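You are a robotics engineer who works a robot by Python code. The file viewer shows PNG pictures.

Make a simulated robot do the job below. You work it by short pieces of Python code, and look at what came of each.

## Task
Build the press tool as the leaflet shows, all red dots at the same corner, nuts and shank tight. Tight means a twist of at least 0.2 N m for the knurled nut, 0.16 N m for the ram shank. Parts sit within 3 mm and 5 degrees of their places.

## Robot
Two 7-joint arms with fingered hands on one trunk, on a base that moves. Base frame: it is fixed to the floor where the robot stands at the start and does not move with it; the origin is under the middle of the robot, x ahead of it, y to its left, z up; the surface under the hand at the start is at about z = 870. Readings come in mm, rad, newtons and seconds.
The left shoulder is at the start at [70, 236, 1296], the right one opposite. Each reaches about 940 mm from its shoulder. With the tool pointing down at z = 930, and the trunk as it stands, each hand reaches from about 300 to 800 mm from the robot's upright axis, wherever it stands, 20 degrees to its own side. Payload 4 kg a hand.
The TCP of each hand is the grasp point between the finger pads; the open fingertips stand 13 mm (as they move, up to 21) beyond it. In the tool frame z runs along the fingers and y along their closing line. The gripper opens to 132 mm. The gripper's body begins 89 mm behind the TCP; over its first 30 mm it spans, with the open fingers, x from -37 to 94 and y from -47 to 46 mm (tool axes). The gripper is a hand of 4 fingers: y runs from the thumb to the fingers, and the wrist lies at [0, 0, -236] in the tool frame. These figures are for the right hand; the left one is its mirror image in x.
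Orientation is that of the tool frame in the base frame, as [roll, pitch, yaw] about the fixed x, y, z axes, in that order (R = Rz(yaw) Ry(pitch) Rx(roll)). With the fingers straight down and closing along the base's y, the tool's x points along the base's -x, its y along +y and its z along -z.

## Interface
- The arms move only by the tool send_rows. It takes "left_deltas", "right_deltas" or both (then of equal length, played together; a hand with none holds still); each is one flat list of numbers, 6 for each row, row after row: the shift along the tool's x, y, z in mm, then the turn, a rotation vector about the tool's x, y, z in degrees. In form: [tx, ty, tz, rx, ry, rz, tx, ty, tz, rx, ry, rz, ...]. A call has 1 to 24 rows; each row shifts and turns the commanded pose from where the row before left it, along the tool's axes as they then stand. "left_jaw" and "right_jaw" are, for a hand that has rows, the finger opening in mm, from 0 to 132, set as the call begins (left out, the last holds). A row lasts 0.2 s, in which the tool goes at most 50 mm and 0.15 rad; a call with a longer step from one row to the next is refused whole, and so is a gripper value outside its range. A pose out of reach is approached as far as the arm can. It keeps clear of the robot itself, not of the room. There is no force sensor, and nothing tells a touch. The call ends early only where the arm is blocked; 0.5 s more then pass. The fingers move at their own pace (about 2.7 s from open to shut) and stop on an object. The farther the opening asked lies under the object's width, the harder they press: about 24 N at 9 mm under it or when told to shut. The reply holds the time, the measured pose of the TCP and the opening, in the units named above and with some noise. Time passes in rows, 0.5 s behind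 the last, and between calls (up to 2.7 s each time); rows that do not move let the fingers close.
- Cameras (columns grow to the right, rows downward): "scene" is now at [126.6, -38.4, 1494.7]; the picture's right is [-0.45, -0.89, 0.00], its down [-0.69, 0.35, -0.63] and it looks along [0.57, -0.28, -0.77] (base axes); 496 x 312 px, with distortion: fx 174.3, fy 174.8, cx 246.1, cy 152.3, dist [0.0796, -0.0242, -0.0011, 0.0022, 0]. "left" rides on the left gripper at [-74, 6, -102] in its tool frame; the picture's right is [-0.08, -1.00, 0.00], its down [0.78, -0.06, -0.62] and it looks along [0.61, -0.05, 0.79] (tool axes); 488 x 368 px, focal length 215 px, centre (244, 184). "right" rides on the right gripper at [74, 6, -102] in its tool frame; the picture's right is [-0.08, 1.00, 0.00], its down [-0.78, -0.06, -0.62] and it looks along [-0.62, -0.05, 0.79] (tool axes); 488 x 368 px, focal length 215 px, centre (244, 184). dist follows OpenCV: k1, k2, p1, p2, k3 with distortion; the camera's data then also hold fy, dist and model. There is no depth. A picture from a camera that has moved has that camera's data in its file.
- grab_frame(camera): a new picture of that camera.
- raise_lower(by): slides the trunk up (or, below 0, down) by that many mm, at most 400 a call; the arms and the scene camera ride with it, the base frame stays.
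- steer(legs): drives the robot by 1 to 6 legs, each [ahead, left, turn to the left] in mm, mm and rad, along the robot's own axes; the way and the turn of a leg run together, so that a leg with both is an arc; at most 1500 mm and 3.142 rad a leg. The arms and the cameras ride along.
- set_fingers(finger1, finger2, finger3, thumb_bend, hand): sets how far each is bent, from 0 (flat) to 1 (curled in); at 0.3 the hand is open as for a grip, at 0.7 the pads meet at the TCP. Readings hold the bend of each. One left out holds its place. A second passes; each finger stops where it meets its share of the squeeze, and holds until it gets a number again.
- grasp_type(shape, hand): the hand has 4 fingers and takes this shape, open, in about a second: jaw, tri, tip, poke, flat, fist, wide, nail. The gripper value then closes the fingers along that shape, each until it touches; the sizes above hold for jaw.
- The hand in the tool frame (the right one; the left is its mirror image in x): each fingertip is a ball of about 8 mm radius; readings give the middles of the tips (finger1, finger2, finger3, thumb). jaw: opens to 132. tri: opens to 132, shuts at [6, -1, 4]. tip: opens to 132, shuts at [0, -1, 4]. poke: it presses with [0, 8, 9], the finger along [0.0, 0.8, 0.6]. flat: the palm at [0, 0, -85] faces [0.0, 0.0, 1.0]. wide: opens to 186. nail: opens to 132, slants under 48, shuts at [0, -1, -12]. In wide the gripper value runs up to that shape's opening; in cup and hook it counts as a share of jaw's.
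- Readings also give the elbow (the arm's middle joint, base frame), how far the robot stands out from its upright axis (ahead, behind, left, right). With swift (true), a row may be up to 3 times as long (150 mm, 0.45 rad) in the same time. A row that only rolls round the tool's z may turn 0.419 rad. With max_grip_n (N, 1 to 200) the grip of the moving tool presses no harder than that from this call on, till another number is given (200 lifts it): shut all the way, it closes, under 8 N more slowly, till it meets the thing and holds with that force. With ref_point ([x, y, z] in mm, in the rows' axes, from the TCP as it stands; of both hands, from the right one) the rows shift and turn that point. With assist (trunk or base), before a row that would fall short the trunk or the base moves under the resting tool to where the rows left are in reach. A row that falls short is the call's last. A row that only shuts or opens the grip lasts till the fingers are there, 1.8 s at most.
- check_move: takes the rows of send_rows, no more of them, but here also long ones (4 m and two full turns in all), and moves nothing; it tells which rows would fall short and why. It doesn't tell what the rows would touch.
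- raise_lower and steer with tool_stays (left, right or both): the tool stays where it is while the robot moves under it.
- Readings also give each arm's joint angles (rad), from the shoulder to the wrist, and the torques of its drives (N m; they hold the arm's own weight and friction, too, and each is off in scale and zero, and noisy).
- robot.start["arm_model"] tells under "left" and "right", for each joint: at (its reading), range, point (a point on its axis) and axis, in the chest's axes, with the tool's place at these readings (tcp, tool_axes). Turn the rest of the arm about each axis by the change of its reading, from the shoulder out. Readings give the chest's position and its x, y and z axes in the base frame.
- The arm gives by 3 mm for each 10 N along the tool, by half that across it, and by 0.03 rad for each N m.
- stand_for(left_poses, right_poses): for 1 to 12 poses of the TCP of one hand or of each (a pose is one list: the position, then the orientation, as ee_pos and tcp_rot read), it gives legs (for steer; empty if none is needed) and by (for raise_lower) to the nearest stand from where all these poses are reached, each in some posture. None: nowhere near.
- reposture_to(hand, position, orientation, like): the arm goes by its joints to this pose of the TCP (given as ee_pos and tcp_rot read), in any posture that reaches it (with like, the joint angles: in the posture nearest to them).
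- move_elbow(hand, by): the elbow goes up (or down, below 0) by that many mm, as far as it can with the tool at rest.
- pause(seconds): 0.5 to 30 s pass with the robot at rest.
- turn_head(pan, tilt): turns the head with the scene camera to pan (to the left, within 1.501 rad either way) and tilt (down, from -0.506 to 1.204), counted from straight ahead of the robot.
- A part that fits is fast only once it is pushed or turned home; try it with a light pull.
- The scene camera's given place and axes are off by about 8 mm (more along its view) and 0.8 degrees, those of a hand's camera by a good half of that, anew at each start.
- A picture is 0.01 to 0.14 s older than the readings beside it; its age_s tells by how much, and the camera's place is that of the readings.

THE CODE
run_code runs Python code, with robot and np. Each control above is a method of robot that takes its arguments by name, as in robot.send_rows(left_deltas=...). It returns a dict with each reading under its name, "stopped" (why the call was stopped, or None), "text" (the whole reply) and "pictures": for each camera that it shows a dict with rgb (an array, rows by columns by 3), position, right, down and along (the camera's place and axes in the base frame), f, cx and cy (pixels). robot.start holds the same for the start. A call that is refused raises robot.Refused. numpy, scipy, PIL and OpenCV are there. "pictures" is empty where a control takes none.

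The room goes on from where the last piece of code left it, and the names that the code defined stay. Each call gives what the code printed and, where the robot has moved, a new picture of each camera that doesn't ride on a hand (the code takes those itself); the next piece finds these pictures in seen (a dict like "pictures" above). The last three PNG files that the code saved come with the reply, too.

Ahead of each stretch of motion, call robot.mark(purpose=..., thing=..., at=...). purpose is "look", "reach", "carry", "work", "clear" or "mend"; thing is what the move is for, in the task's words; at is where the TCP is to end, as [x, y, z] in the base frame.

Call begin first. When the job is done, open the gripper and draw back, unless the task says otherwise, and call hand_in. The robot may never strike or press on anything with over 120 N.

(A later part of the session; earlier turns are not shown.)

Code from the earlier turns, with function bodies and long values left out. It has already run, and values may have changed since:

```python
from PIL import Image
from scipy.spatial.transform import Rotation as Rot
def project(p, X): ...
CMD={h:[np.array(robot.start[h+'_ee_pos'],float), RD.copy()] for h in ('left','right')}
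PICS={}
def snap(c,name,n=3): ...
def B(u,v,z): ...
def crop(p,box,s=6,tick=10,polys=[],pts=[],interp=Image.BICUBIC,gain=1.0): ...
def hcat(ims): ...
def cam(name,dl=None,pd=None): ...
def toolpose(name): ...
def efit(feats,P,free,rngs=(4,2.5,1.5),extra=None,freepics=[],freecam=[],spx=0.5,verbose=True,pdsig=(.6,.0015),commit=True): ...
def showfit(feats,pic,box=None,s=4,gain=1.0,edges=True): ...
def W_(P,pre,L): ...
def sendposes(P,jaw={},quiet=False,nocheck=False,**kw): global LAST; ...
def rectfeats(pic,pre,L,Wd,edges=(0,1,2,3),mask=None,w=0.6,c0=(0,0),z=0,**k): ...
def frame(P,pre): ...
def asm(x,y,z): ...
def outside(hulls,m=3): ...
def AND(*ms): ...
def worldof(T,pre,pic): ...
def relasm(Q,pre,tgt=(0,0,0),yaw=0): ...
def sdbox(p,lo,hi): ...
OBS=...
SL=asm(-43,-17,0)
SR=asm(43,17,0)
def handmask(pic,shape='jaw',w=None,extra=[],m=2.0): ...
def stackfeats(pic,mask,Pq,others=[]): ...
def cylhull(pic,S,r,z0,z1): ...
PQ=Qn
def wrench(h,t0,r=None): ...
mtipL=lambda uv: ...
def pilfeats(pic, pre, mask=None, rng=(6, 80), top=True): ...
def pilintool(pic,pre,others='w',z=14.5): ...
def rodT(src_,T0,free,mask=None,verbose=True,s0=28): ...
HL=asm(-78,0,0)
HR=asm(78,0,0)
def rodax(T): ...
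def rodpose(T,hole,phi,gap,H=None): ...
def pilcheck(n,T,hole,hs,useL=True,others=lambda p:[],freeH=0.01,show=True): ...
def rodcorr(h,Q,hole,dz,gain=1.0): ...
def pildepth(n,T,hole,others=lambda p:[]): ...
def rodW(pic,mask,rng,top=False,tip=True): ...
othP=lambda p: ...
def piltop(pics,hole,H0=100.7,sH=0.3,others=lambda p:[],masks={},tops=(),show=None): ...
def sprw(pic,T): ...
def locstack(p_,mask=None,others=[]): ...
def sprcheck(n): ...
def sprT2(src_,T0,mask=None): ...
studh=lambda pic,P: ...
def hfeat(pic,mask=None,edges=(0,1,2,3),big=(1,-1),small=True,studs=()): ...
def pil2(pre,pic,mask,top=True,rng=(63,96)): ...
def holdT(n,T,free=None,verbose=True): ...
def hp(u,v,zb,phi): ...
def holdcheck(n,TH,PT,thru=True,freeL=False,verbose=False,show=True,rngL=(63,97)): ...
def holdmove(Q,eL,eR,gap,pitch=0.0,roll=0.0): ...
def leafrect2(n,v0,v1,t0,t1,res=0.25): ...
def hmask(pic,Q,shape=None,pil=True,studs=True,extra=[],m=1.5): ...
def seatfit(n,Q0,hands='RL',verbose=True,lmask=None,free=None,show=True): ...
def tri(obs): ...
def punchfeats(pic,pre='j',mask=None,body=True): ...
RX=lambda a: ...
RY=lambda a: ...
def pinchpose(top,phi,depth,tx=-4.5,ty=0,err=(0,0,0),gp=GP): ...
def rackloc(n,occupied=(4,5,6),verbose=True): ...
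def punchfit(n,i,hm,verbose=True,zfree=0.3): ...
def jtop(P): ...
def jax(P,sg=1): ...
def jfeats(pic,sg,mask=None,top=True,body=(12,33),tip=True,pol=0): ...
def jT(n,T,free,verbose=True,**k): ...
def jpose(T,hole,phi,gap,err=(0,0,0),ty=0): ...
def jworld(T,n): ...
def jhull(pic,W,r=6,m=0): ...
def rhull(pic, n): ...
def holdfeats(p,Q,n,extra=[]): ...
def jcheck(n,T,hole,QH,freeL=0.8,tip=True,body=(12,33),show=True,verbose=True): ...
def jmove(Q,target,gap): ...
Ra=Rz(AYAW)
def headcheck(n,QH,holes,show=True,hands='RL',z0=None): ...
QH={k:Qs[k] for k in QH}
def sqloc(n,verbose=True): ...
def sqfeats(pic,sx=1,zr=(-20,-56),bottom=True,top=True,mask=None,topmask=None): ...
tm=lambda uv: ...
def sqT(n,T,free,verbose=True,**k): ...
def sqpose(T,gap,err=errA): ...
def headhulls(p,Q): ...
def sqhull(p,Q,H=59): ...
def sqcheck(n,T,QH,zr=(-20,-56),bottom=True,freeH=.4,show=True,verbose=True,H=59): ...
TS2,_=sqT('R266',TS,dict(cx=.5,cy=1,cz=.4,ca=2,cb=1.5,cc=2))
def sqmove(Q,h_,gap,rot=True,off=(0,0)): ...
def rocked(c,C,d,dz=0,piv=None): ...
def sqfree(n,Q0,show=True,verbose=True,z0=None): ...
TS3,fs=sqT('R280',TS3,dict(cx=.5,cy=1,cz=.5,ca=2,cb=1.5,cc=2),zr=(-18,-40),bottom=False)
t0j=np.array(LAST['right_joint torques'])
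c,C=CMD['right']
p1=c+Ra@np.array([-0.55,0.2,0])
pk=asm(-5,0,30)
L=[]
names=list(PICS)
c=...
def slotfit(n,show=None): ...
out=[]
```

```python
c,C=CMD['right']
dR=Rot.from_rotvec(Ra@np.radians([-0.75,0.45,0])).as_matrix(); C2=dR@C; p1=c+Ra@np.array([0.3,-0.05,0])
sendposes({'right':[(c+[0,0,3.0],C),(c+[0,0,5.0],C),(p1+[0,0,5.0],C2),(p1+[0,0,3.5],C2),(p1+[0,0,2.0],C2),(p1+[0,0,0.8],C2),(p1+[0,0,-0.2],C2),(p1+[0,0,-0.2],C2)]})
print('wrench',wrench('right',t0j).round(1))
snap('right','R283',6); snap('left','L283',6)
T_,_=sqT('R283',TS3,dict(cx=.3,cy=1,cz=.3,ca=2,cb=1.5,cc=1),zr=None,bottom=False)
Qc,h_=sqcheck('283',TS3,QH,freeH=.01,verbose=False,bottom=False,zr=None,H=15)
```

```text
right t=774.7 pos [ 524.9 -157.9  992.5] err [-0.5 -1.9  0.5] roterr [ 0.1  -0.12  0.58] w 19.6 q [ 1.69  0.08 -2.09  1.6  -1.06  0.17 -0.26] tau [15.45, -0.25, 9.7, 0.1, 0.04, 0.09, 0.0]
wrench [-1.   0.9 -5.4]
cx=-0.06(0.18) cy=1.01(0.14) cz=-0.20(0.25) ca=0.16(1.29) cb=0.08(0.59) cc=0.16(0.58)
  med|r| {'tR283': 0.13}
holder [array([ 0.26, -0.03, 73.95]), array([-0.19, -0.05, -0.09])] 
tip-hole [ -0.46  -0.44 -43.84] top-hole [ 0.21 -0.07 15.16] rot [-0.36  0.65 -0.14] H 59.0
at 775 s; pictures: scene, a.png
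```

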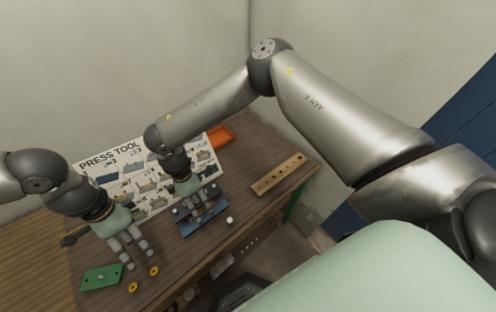

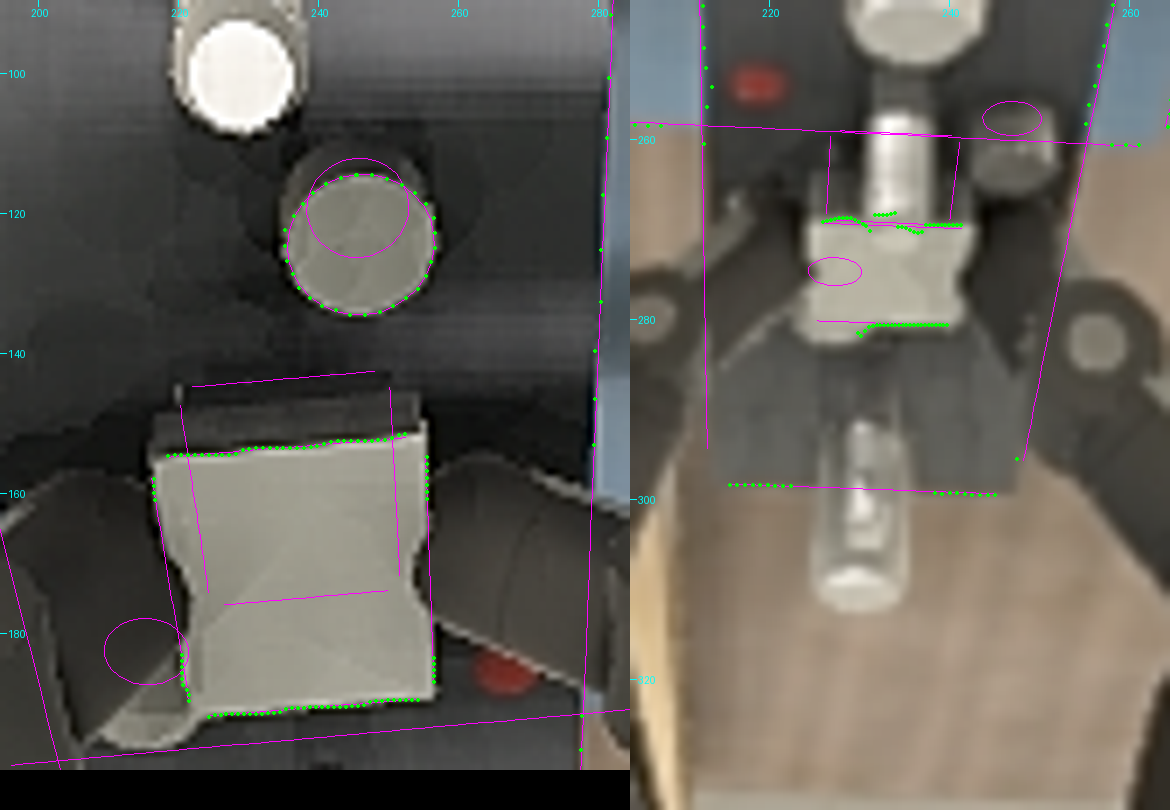

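```python
def peck(d,shift=(0,0),lift=5.0,deeper=0.0):
    c,C=CMD['right']; piv=c+[0,0,-22.0]
    p1,C2=rocked(c,C,np.array(d),0,piv); p1=p1+Ra@np.array([shift[0],shift[1],0])
    sendposes({'right':[(c+[0,0,3.0],C),(c+[0,0,lift],C),(p1+[0,0,lift],C2),(p1+[0,0,3.0],C2),(p1+[0,0,1.4],C2),(p1+[0,0,-deeper],C2),(p1+[0,0,-deeper],C2)]})
    w=wrench('right',t0j); print('wrench',(Ra.T@w).round(1)); return w
w=peck((-0.65,0.3))
snap('right','R284',6); snap('left','L284',6)
T_,_=sqT('R284',TS3,dict(cx=.3,cy=1,cz=.3,ca=2,cb=1.5,cc=1),zr=None,bottom=False)
Qc,h_=sqcheck('284',TS3,QH,freeH=.01,verbose=False,bottom=False,zr=None,H=15)
```

```text
right t=776.2 pos [ 525.6 -158.7  992.9] err [ 0.5 -2.4  0.9] roterr [-0.44  0.    0.4 ] w 19.4 q [ 1.69  0.09 -2.09  1.61 -1.06  0.15 -0.26] tau [15.99, 0.02, 9.61, -0.11, 0.12, 0.01, 0.02]
wrench [-0.1 -0.7 -4.8]
cx=-0.07(0.18) cy=1.00(0.14) cz=-0.20(0.25) ca=-0.12(1.28) cb=0.33(0.58) cc=0.22(0.58)
  med|r| {'tR284': 0.12}
holder [array([ 0.27, -0.01, 74.09]), array([-0.11, -0.02, -0.07])] 
tip-hole [ -0.71   0.26 -44.07] top-hole [ 0.41  0.24 14.92] rot [ 0.02  1.09 -0.3 ] H 59.0
at 776 s; pictures: scene, a.png
```

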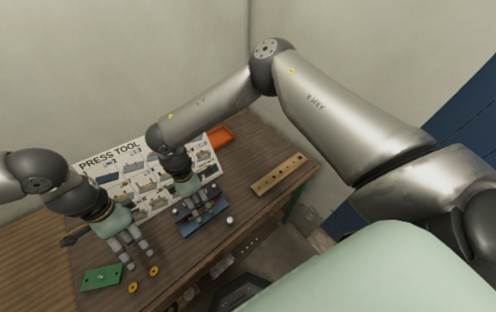

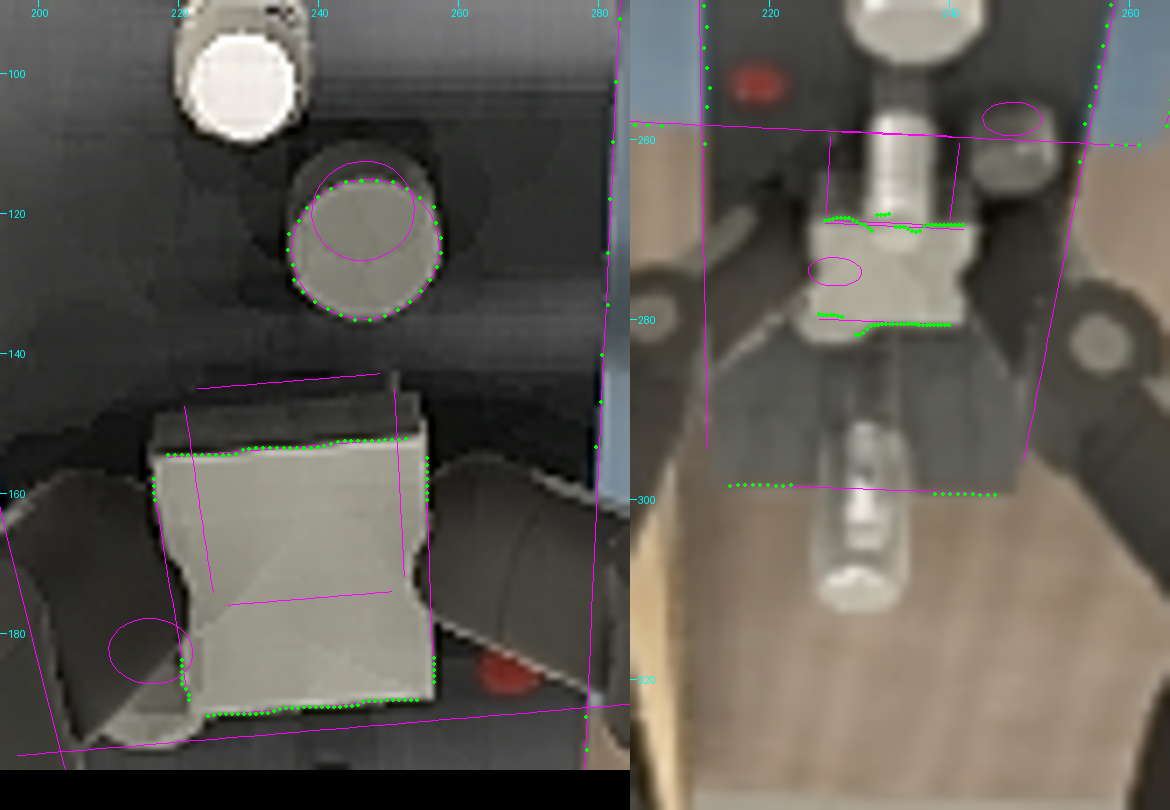

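```python
def aimof(n,T,Q):
    W={**Q,**worldof(T,'c','R'+n)}; oh,Rh=frame(W,'h'); h0=W_(W,'h',(-5,0.06,0)); o,Rc=frame(W,'c'); tp=W_(W,'c',(0,0,-59.1))
    print(n,'TCP over holder',round(toolpose('R'+n)[0][2]-h0[2],2),'rigid: tip-hole',(Rh.T@(tp-h0)).round(2),'top',(Rh.T@(o-h0)).round(2),'rot',np.degrees(Rot.from_matrix(Rh.T@Rc).as_rotvec()).round(2),'tip abs',(Ra.T@(tp-asm(-5.4,-0.35,30))).round(2))
    return Ra.T@(tp-asm(-5.4,-0.35,30)),Rh.T@(o-h0)
for n in('280','281','282','283','284'): aimof(n,TS3,Qc)
for n in('270','271','272','273','274'): aimof(n,TS2,Qc)
c,C=CMD['right']
sendposes({'right':[(c+Ra@np.array([0,-0.3,1.6]),C),(c+Ra@np.array([0,-0.5,3.0]),C)]})
print('wrench',(Ra.T@wrench('right',t0j)).round(1))
snap('right','R285',6); snap('left','L285',6)
T_,_=sqT('R285',TS3,dict(cx=.3,cy=1,cz=.3,ca=2,cb=1.5,cc=1),zr=None,bottom=False)
Qc,h_=sqcheck('285',TS3,QH,freeH=.01,verbose=False,bottom=False,zr=None,H=15)
e_,hd_=aimof('285',TS3,Qc)
```

```text
280 TCP over holder 42.15 rigid: tip-hole [ -0.1    0.05 -16.69] top [ 0.13  0.42 42.41] rot [-0.36  0.23 -0.29] tip abs [ 0.58  0.43 27.39]
281 TCP over holder 16.83 rigid: tip-hole [  0.5   -0.35 -42.01] top [ 0.74 -0.03 17.09] rot [-0.32  0.23 -0.27] tip abs [ 1.19 -0.02  2.07]
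282 TCP over holder 14.84 rigid: tip-hole [ -0.24   0.14 -44.01] top [ 0.05  0.23 15.09] rot [-0.09  0.29 -0.32] tip abs [0.44 0.46 0.08]
283 TCP over holder 14.97 rigid: tip-hole [ -0.42  -0.57 -43.86] top [ 0.29  0.37 15.23] rot [-0.92  0.69 -0.22] tip abs [ 0.27 -0.24  0.23]
284 TCP over holder 14.99 rigid: tip-hole [ -0.76   0.24 -43.83] top [ 0.61  0.66 15.25] rot [-0.41  1.32 -0.22] tip abs [-0.07  0.57  0.25]
270 TCP over holder 17.35 rigid: tip-hole [  0.49   0.32 -40.94] top [ 0.5   0.23 18.16] rot [ 0.09  0.01 -0.24] tip abs [1.18 0.65 3.15]
271 TCP over holder 15.03 rigid: tip-hole [ -0.02   0.85 -43.26] top [ 0.05  0.65 15.84] rot [ 0.19  0.07 -0.3 ] tip abs [0.67 1.18 0.83]
272 TCP over holder 14.93 rigid: tip-hole [ -0.55   0.26 -43.35] top [-0.47 -0.18 15.74] rot [ 0.43  0.08 -0.26] tip abs [0.14 0.59 0.73]
273 TCP over holder 15.23 rigid: tip-hole [ -1.81  -0.43 -43.02] top [-0.06 -0.25 16.05] rot [-0.18  1.69 -0.27] tip abs [-1.12 -0.1   1.06]
274 TCP over holder 15.09 rigid: tip-hole [ -1.    -0.41 -43.16] top [ 0.53 -0.05 15.92] rot [-0.35  1.48 -0.31] tip abs [-0.31 -0.08  0.92]
right t=777.1 pos [ 523.7 -157.7  994.1] err [-0.9 -1.5 -0.9] roterr [-0.28  0.13  0.46] w 19.4 q [ 1.69  0.09 -2.08  1.61 -1.06  0.16 -0.26] tau [18.02, 1.03, 11.55, -0.87, -0.04, 0.2, -0.06]
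wrench [ 0.2 -0.1  0.7]
cx=-0.00(0.18) cy=0.94(0.14) cz=-0.16(0.25) ca=0.16(1.30) cb=0.19(0.59) cc=0.21(0.58)
  med|r| {'tR285': 0.13}
holder [array([ 0.31, -0.1 , 74.01]), array([-0.11,  0.03, -0.04])] 
tip-hole [ -0.52  -0.51 -43.37] top-hole [ 0.64 -0.49 15.62] rot [-0.02  1.13 -0.25] H 59.0
285 TCP over holder 15.82 rigid: tip-hole [ -0.51  -0.79 -43.  ] top [ 0.82 -0.12 16.08] rot [-0.65  1.28 -0.18] tip abs [ 0.18 -0.55  1.01]
at 777 s; pictures: scene, a.png
```

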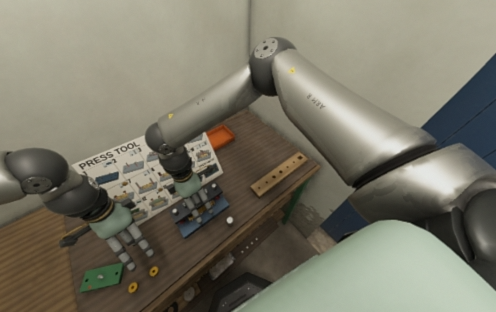

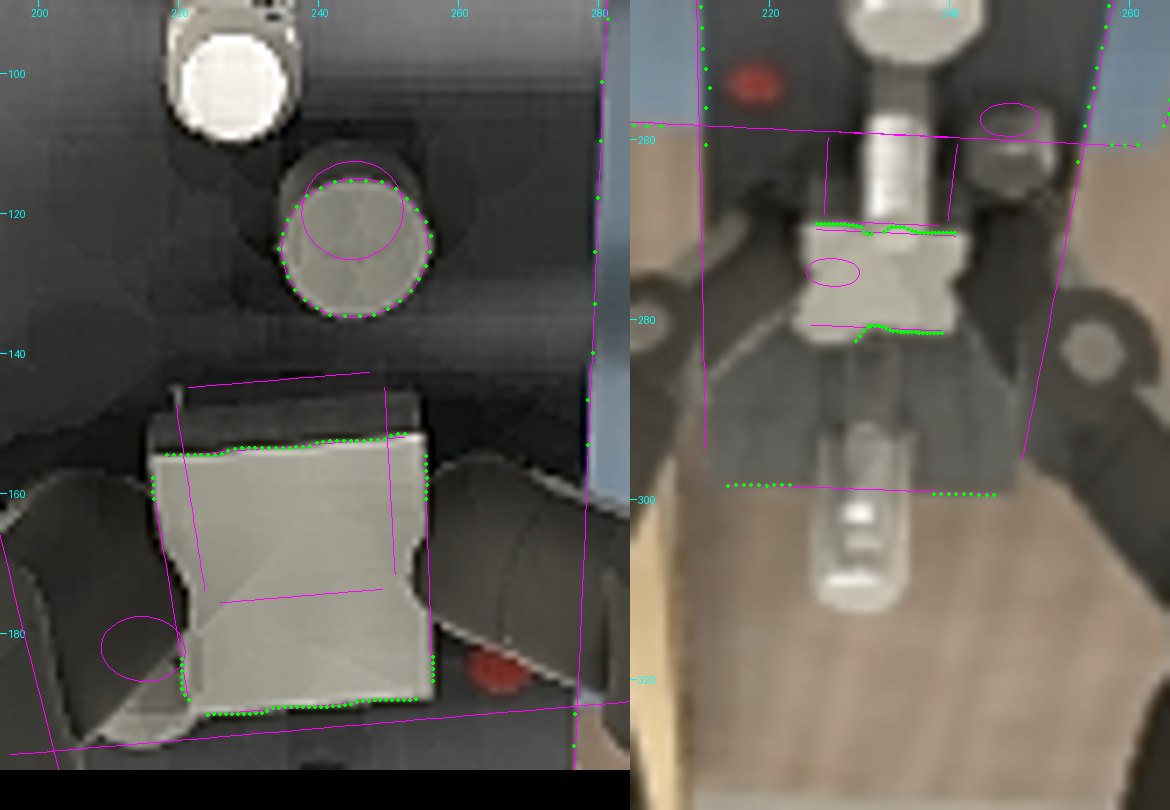

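```python
c,C=CMD['right']; p1=c+Ra@np.array([-0.15,0.3,0])
sendposes({'right':[(p1+[0,0,-0.8],C),(p1+[0,0,-1.9],C),(p1+[0,0,-1.9],C)]})
print('wrench',(Ra.T@wrench('right',t0j)).round(1))
snap('right','R286',6); snap('left','L286',6)
TS4,_=sqT('R286',TS3,dict(cx=.1,cy=1,cz=.1,ca=.3,cb=.3,cc=.3),zr=None,bottom=False)
Qc,h_=sqcheck('286',TS4,QH,freeH=.01,verbose=False,bottom=False,zr=None,H=15)
e_,hd_=aimof('286',TS4,Qc)
```

```text
right t=777.7 pos [ 524.2 -158.5  993.6] err [-0.7 -2.4  0.5] roterr [-0.3   0.08  0.46] w 19.4 q [ 1.69  0.09 -2.08  1.61 -1.06  0.15 -0.26] tau [16.44, 0.12, 9.97, -0.29, 0.12, 0.02, 0.03]
wrench [-0.2 -0.5 -3.8]
cx=-0.05(0.08) cy=0.98(0.13) cz=-0.19(0.09) ca=-0.43(0.29) cb=0.09(0.27) cc=0.17(0.27)
  med|r| {'tR286': 0.13}
holder [array([ 0.35, -0.07, 74.02]), array([-0.15,  0.01, -0.09])] 
tip-hole [ -0.49  -0.62 -43.98] top-hole [ 0.64 -0.47 15.01] rot [-0.15  1.09 -0.19] H 59.0
286 TCP over holder 15.21 rigid: tip-hole [ -0.42  -0.95 -43.63] top [ 0.9  -0.46 15.45] rot [-0.48  1.28 -0.22] tip abs [ 0.33 -0.71  0.4 ]
at 778 s; pictures: scene, a.png
```

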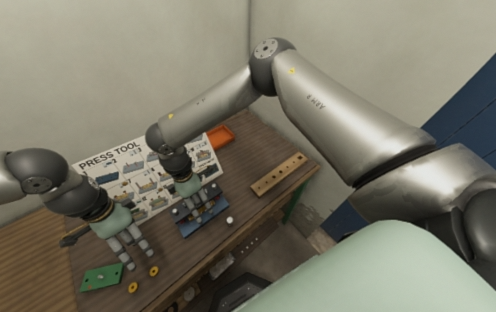

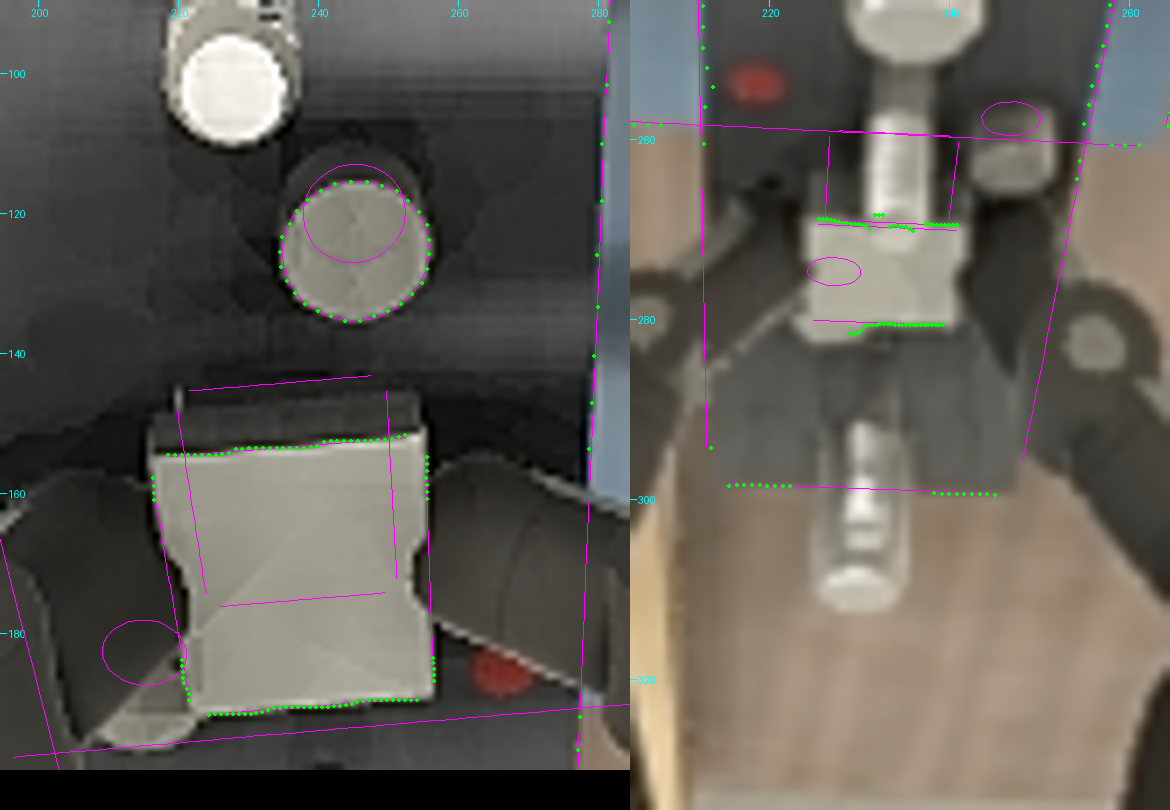

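```python
c,C=CMD['right']
robot.mark(purpose='carry',thing='square punch',at=[float(x) for x in c])
sendposes({'right':[(c,C)]*2},{'right':12},max_grip_n=3)
snap('right','R287',4); snap('left','L287',4)
T_,_=sqT('R287',TS4,dict(cx=.3,cy=1,cz=.5,ca=2,cb=1.5,cc=1),zr=None,bottom=False)
Qc2,h_=sqcheck('287',T_,QH,freeH=.01,verbose=False,bottom=False,zr=None,H=15)
```

```text
right t=778.6 pos [ 524.  -158.4  993.7] err [-0.9 -2.3  0.6] roterr [-0.35  0.09  0.52] w 19.9 q [ 1.69  0.09 -2.08  1.61 -1.06  0.15 -0.26] tau [15.95, 0.4, 9.8, -0.69, 0.07, 0.08, -0.05]
cx=0.06(0.22) cy=1.05(0.14) cz=0.06(0.33) ca=0.94(1.31) cb=0.56(0.61) cc=-0.08(0.58)
  med|r| {'tR287': 0.15}
holder [array([ 0.37, -0.03, 74.01]), array([-0.14,  0.03, -0.08])] 
tip-hole [ -0.36   0.81 -44.27] top-hole [ 0.57 -0.78 14.7 ] rot [ 1.54  0.9  -0.01] H 59.0
at 779 s; pictures: scene, a.png
```

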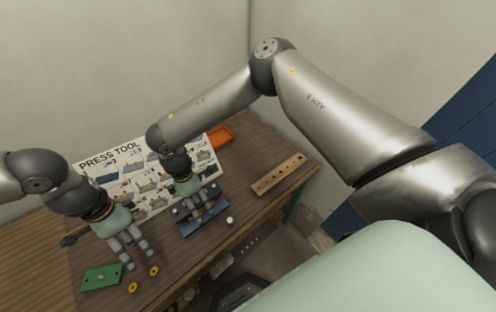

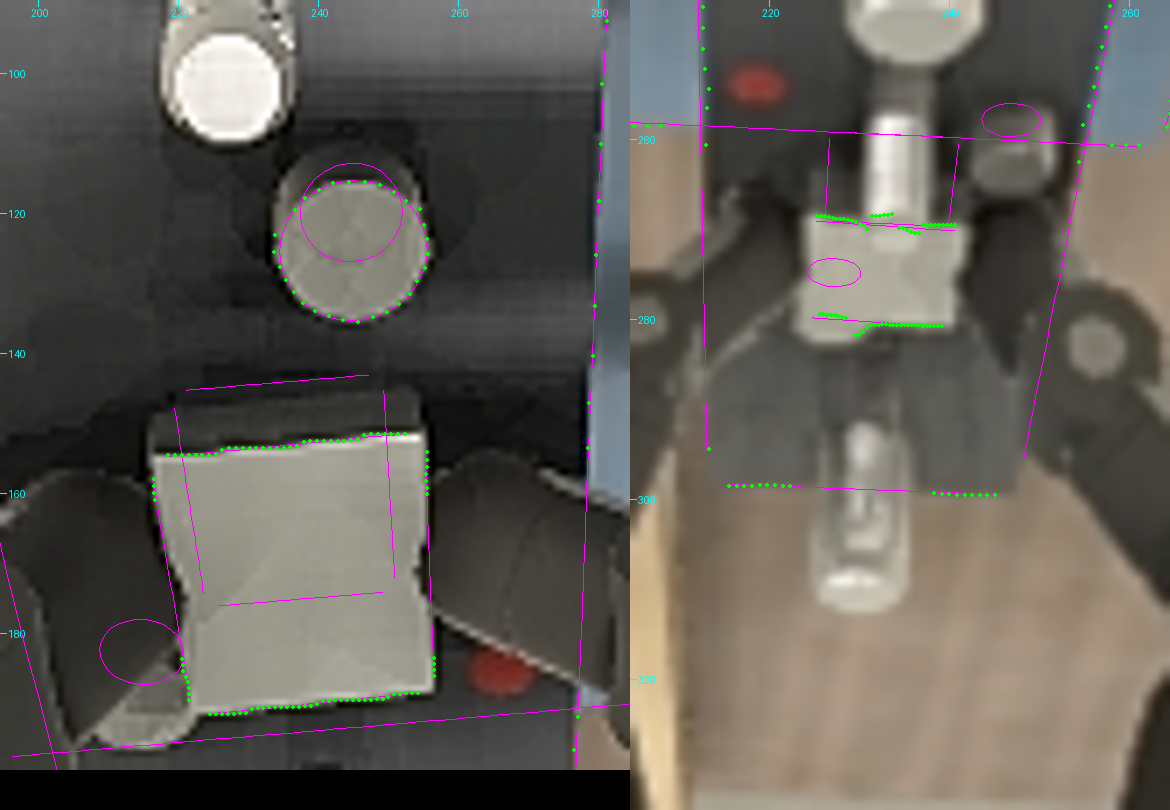

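```python
c,C=CMD['right']
dR=Rot.from_rotvec(Ra@np.radians([-2.1,0.1,0])).as_matrix(); C2=dR@C; p1=c+Ra@np.array([-0.1,0.8,0])
sendposes({'right':[(c+[0,0,2.5],C),(p1+[0,0,3.5],C2),(p1+[0,0,2.6],C2),(p1+[0,0,2.6],C2)]})
print('wrench',(Ra.T@wrench('right',t0j)).round(1))
snap('right','R288',6); snap('left','L288',6)
T_,_=sqT('R288',T_,dict(cx=.3,cy=1,cz=.5,ca=1,cb=1,cc=1),zr=None,bottom=False)
Qc2,h_=sqcheck('288',T_,QH,freeH=.01,verbose=False,bottom=False,zr=None,H=16)
e_,hd_=aimof('288',T_,Qc2)
```

```text
right t=779.5 pos [ 524.4 -158.1  994.5] err [-1.3 -1.8 -1.2] roterr [-0.18 -0.01  0.46] w 18.8 q [ 1.69  0.09 -2.08  1.58 -1.07  0.2  -0.28] tau [17.49, 0.1, 10.83, -0.42, 0.03, 0.08, -0.02]
wrench [-0.3 -0.6 -1. ]
cx=0.36(0.22) cy=0.30(0.16) cz=0.89(0.33) ca=0.94(0.87) cb=1.44(0.55) cc=-0.06(0.59)
  med|r| {'tR288': 0.19}
holder [array([ 0.29, -0.12, 74.03]), array([-0.11,  0.05, -0.03])] 
tip-hole [ -0.04  -1.01 -43.75] top-hole [ 0.28  0.29 15.23] rot [-1.26  0.31  0.03] H 59.0
288 TCP over holder 17.16 rigid: tip-hole [  0.83  -1.02 -42.8 ] top [ 0.96  0.26 16.29] rot [-1.23  0.13  0.05] tip abs [ 1.48 -0.81  1.24]
at 780 s; pictures: scene, a.png
```

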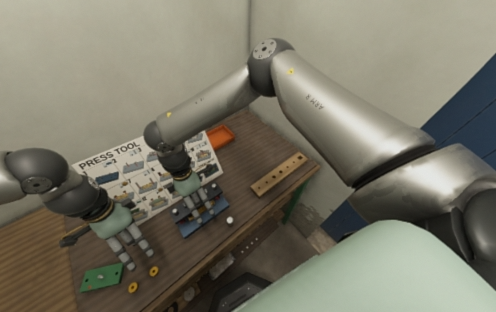

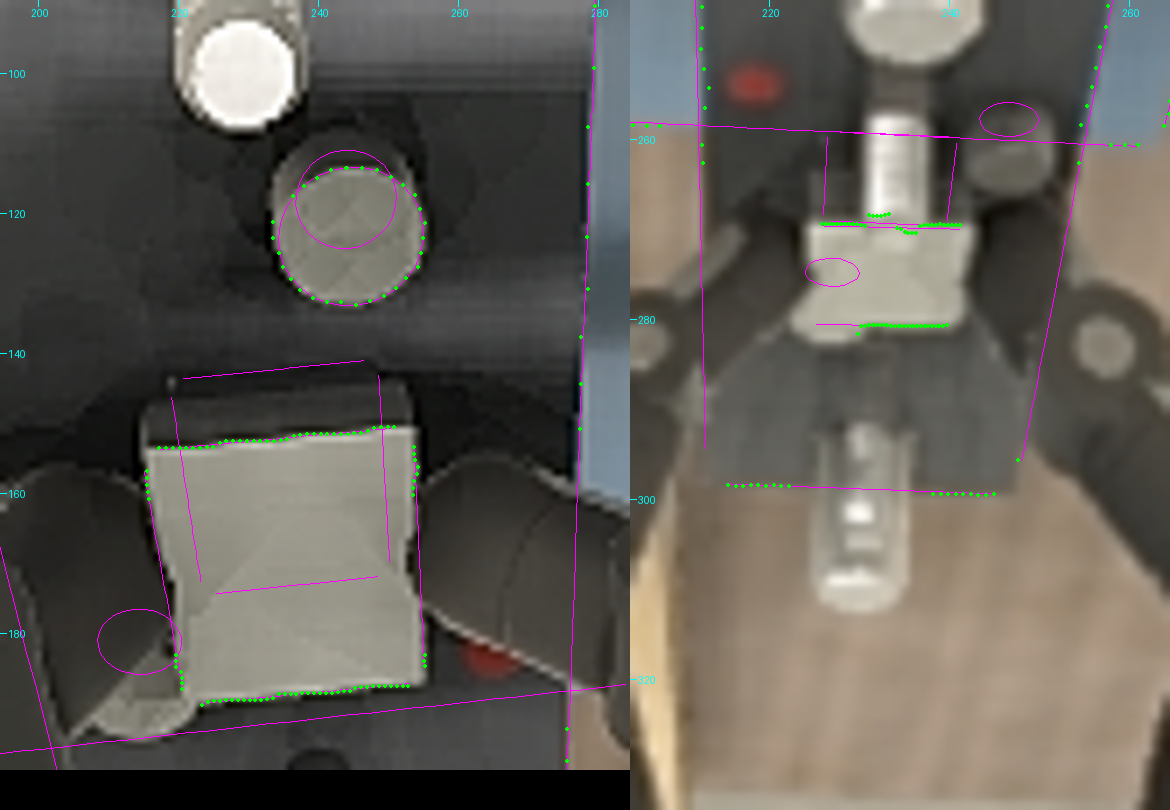

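```python
c,C=CMD['right']
sendposes({'right':[(c,C)]*1},{'right':12},max_grip_n=6,quiet=True)
p1,C2=rocked(c,C,np.array([-0.6,0.5]),0,c+[0,0,-22.0])
sendposes({'right':[(c+[0,0,2.2],C),(p1+[0,0,2.2],C2),(p1+[0,0,1.0],C2),(p1+[0,0,-0.5],C2),(p1+[0,0,-2.2],C2),(p1+[0,0,-2.2],C2)]})
print('wrench',(Ra.T@wrench('right',t0j)).round(1))
snap('right','R289',6); snap('left','L289',6)
T_.update(cz=1.7,cx=-0.1)
T_,_=sqT('R289',T_,dict(cx=.2,cy=1,cz=.8,ca=1,cb=1,cc=1),zr=None,bottom=False)
Qc2,h_=sqcheck('289',T_,QH,freeH=.01,verbose=False,bottom=False,zr=None,H=15)
e_,hd_=aimof('289',T_,Qc2)
```

```text
right t=781.6 pos [ 524.4 -158.5  995. ] err [-0.9 -2.   1.6] roterr [-0.13  0.    0.43] w 17.6 q [ 1.68  0.11 -2.08  1.6  -1.05  0.18 -0.28] tau [15.35, -0.2, 9.41, -0.51, 0.16, 0.08, -0.02]
wrench [-0.7 -0.  -6.8]
cx=-0.12(0.18) cy=0.56(0.15) cz=1.74(0.30) ca=0.95(0.86) cb=1.53(0.54) cc=0.10(0.58)
  med|r| {'tR289': 0.15}
holder [array([ 0.27,  0.08, 74.09]), array([-0.15,  0.04, -0.02])] 
tip-hole [ -0.78   0.44 -44.51] top-hole [ 0.27  0.3  14.48] rot [ 0.13  1.02 -0.32] H 59.0
289 TCP over holder 16.51 rigid: tip-hole [ -0.56   0.03 -44.26] top [ 0.52  0.3  14.83] rot [-0.27  1.04 -0.09] tip abs [ 0.08  0.41 -0.17]
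at 782 s; pictures: scene, a.png
```

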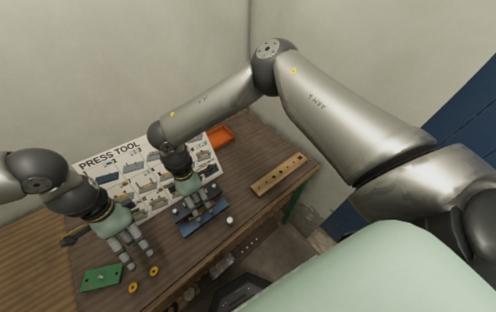

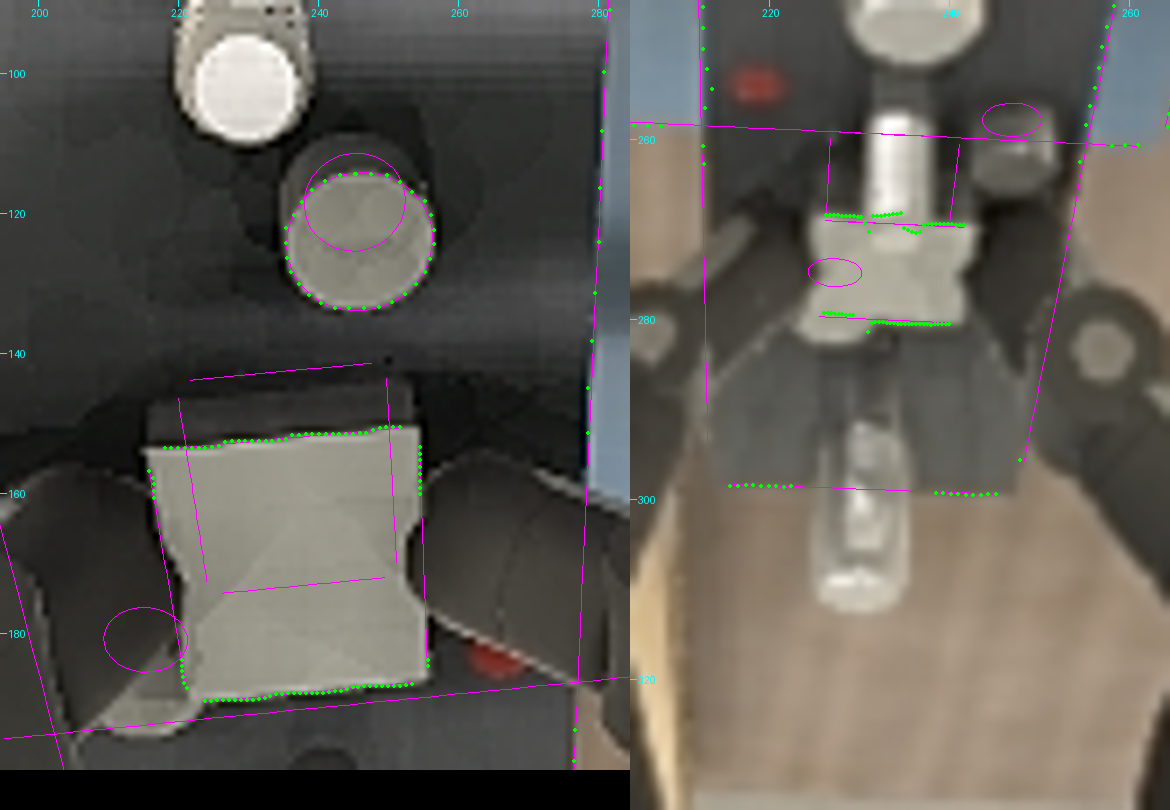

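```python
w=peck((0,0),shift=(0.0,-0.55),lift=4.5,deeper=0.2)
snap('right','R290',6); snap('left','L290',6)
T_,_=sqT('R290',T_,dict(cx=.1,cy=1,cz=.8,ca=1,cb=1,cc=1),zr=None,bottom=False)
Qc2,h_=sqcheck('290',T_,QH,freeH=.01,verbose=False,bottom=False,zr=None,H=15)
e_,hd_=aimof('290',T_,Qc2)
```

```text
right t=783.1 pos [ 524.3 -158.7  995. ] err [-0.5 -2.3  1.8] roterr [-0.15 -0.05  0.37] w 17.6 q [ 1.68  0.11 -2.08  1.6  -1.05  0.18 -0.28] tau [15.52, -0.43, 9.35, -0.54, 0.2, 0.07, -0.07]
wrench [-0.8  0.1 -6.7]
cx=-0.12(0.10) cy=0.56(0.15) cz=1.81(0.20) ca=1.08(0.87) cb=1.48(0.53) cc=0.12(0.59)
  med|r| {'tR290': 0.15}
holder [array([ 0.27,  0.06, 74.06]), array([-0.12,  0.04, -0.04])] 
tip-hole [ -0.73   0.73 -44.6 ] top-hole [ 0.43  0.3  14.39] rot [ 0.41  1.13 -0.37] H 59.0
290 TCP over holder 16.51 rigid: tip-hole [ -0.44   0.1  -44.34] top [ 0.68  0.3  14.75] rot [-0.2   1.09 -0.13] tip abs [ 0.2   0.48 -0.27]
at 783 s; pictures: scene, a.png
```

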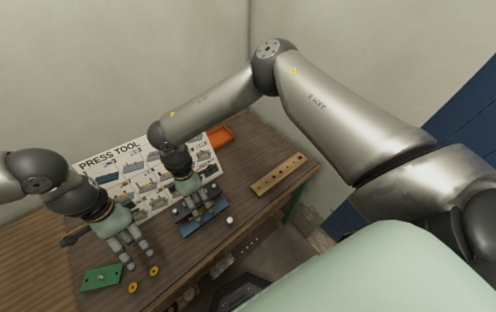

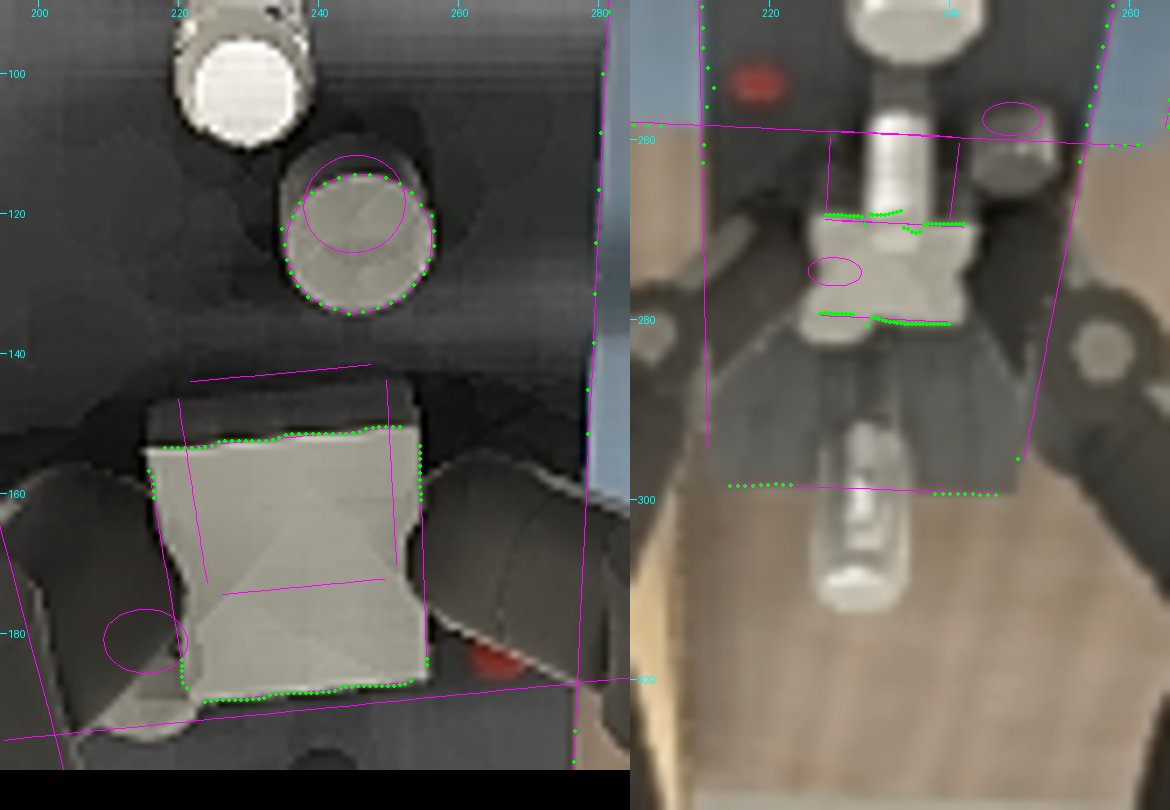

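```python
c,C=CMD['right']
sendposes({'right':[(c+[0,0,1.0],C)]*3},{'right':12},max_grip_n=1)
snap('right','R291',6); snap('left','L291',6)
hcat([crop(PICS['R290'],(195,120,285,215),4,gain=1.4),crop(PICS['R291'],(195,120,285,215),4,gain=1.4),crop(PICS['L290'],(210,240,270,300),5,gain=1.4),crop(PICS['L291'],(210,240,270,300),5,gain=1.4)]).save('b.png')
```

```text
right t=784.2 pos [ 524.3 -158.9  994.5] err [-0.5 -2.5  0.3] roterr [-0.15 -0.05  0.37] w 17.7 q [ 1.68  0.11 -2.08  1.6  -1.06  0.18 -0.28] tau [16.32, 0.39, 9.77, 0.2, -0.02, 0.19, 0.01]
at 784 s; pictures: scene, b.png
```

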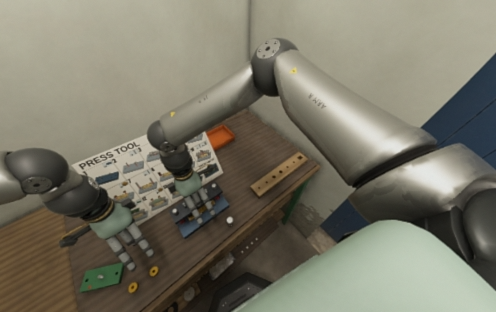

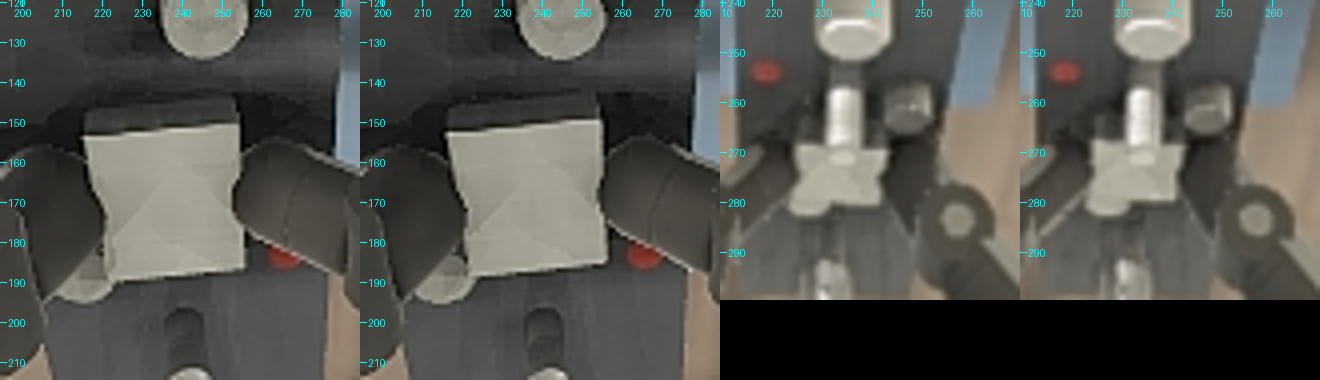

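```python
T2_=dict(T_); T2_['cz']+=1
T2_,_=sqT('R291',T2_,dict(cx=.1,cy=1,cz=1.5,ca=1,cb=1,cc=1),zr=None,bottom=False)
Qc2,h_=sqcheck('291',T2_,QH,freeH=.01,verbose=False,bottom=False,zr=None,H=15)
e_,hd_=aimof('291',T2_,Qc2)
```

```text
cx=-0.12(0.10) cy=1.00(0.15) cz=3.03(0.21) ca=1.41(0.88) cb=1.70(0.53) cc=-0.08(0.62)
  med|r| {'tR291': 0.14}
holder [array([ 0.29, -0.04, 74.04]), array([-0.14,  0.01, -0.07])] 
tip-hole [ -0.33   0.18 -45.79] top-hole [ 0.49 -0.64 13.2 ] rot [ 0.8   0.8  -0.04] H 59.0
291 TCP over holder 16.58 rigid: tip-hole [ -0.08  -0.47 -45.46] top [ 0.8  -0.63 13.63] rot [0.15 0.85 0.1 ] tip abs [ 0.6  -0.21 -1.42]
at 784 s; pictures: a.png
```

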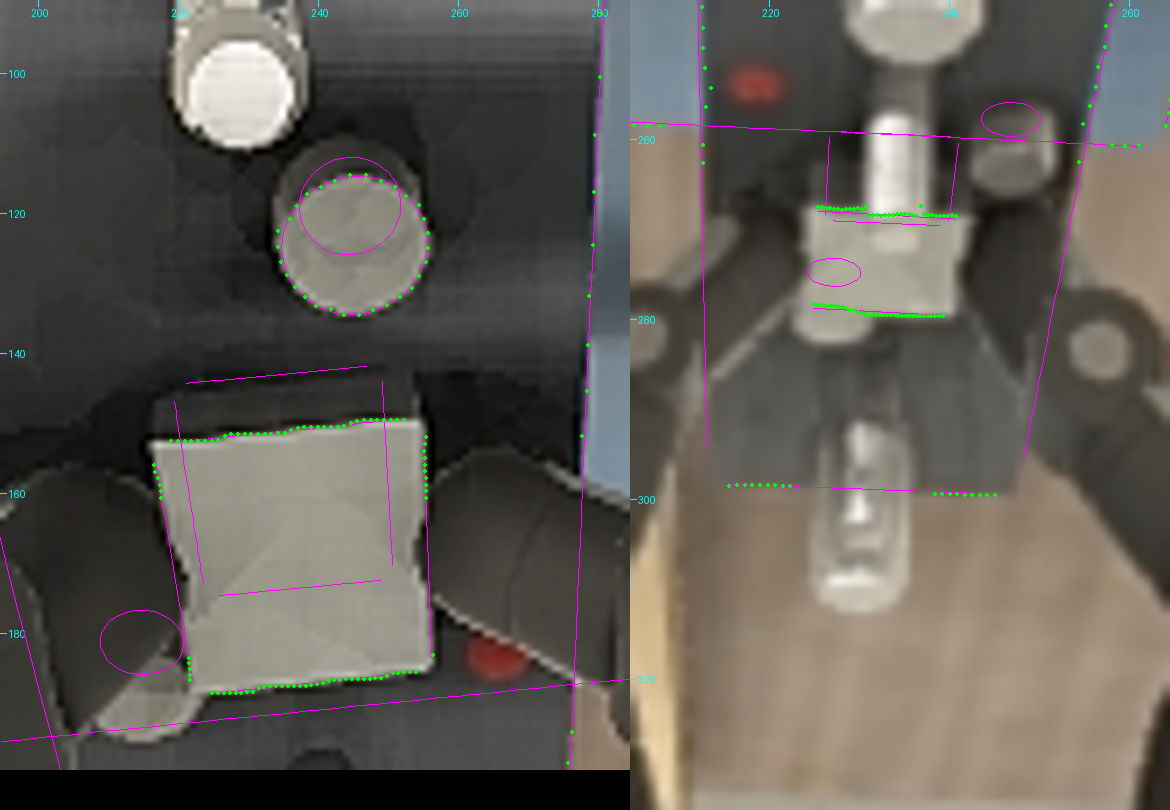

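```python
c,C=CMD['right']
robot.mark(purpose='clear',thing='square punch',at=[float(x) for x in c+[0,0,14]])
sendposes({'right':[(c+[0,0,0.5],C),(c+[0,0,1.5],C),(c+[0,0,6],C),(c+[0,0,14],C)]},{'right':34},max_grip_n=200)
snap('right','R292',6); snap('left','L292',6)
Qf3,h_=sqfree('292',Qc2,z0=8.0)
```

```text
right t=786.6 pos [ 524.3 -159.1 1006.3] err [-0.5 -2.7 -1.9] roterr [-0.11  0.24  0.5 ] w 33.5 q [ 1.7   0.12 -2.06  1.61 -1.07  0.2  -0.28] tau [16.91, 1.23, 10.4, -0.65, 0.11, 0.02, -0.05]
cx=523.77(0.08) cy=-158.26(0.18) cz=985.81(0.30) ca=-0.34(0.63) cb=-0.46(1.04) cc=-0.14(0.43) cL=27.33(0.13) cW=22.45(0.10)
  med|r| {'L292': 0.11, 'R292': 0.15}
holder [array([ 0.44,  0.04, 73.95]), array([-0.15, -0.01, -0.05])] 
tip-hole [ -0.48   0.32 -50.89] top-hole [ 0.24 -0.4   8.1 ] rot [ 0.7   0.7  -0.05]
at 787 s; pictures: scene, a.png
```

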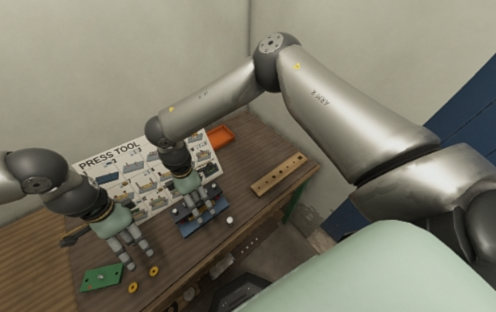

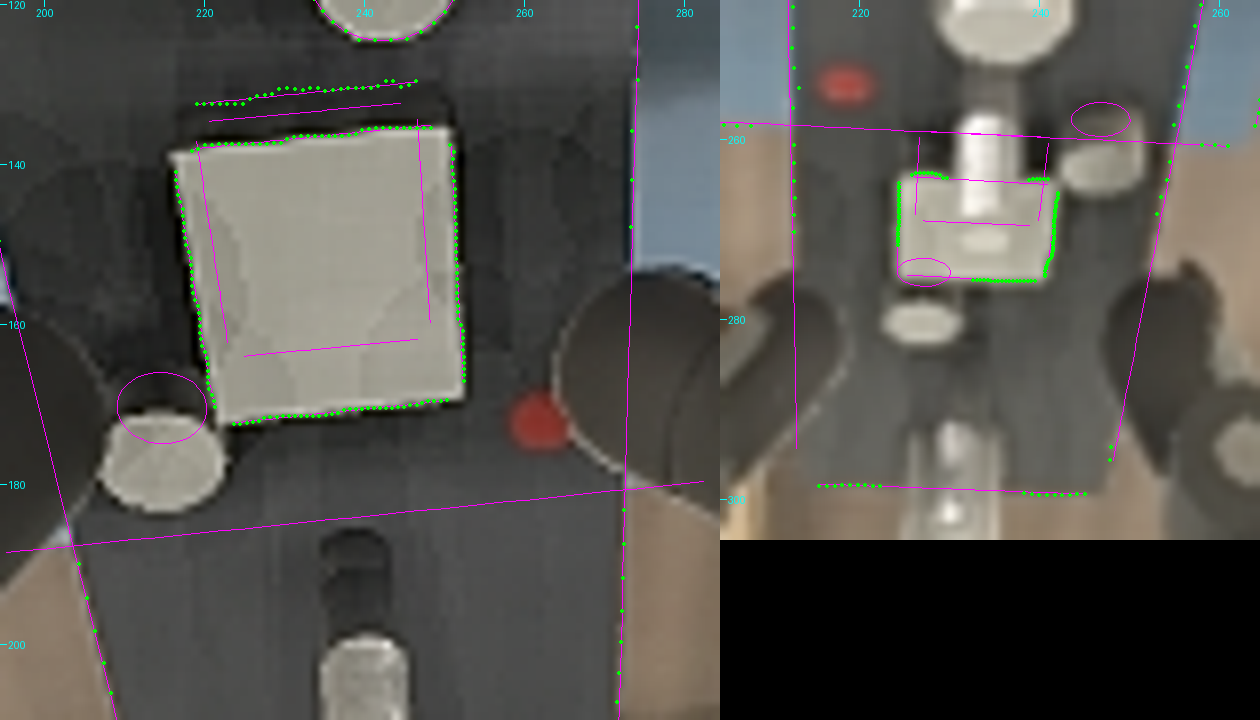

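```python
QH={k:Qf3[k] for k in QH}
OBS['headS']=lambda p:sdbox(p,(547-11.5,17-14,977),(547+11.5,17+14,986))
pk=B(553,380,895); L=[]
for n,p in PICS.items():
    if n[0] in 'RLS' and 'position' in p:
        c=cam(n); d=(pk-c['position'])
        if d@c['along']>0:
            uv=project(c,pk[None])[0]
            if 0<uv[0]<488 and 0<uv[1]<318: L.append((round(np.linalg.norm(d)),n,uv.round()))
print(sorted(L,key=lambda x:x[0])[:20])
hcat([Image.fromarray(PICS[n]['rgb']).resize((732,552),Image.LANCZOS) for n in('L65','L203')]).save('a.png')
snap('scene','S292',6); uv=project(cam('S292'),pk[None])[0]
crop(PICS['S292'],(uv[0]-45,uv[1]-35,uv[0]+70,min(312,uv[1]+35)),10).save('b.png')
```

```text
[(208, 'L65', array([224.,  57.])), (226, 'L203', array([266.,   1.])), (226, 'L208', array([267.,   0.])), (270, 'L232', array([  2., 161.])), (288, 'L231', array([ 27., 147.])), (290, 'L233', array([ 33., 141.])), (398, 'R36', array([449., 258.])), (399, 'R37', array([446., 255.])), (403, 'R35', array([440., 249.])), (403, 'L105', array([459., 266.])), (407, 'R34', array([435., 243.])), (415, 'R217', array([247., 279.])), (416, 'R214', array([246., 277.])), (416, 'R216', array([246., 277.])), (417, 'R213', array([245., 277.])), (417, 'R215', array([245., 275.])), (418, 'R218', array([245., 276.])), (423, 'R209', array([246., 268.])), (423, 'R212', array([246., 270.])), (424, 'L98', array([344., 302.]))]
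at 787 s; pictures: a.png, b.png
```

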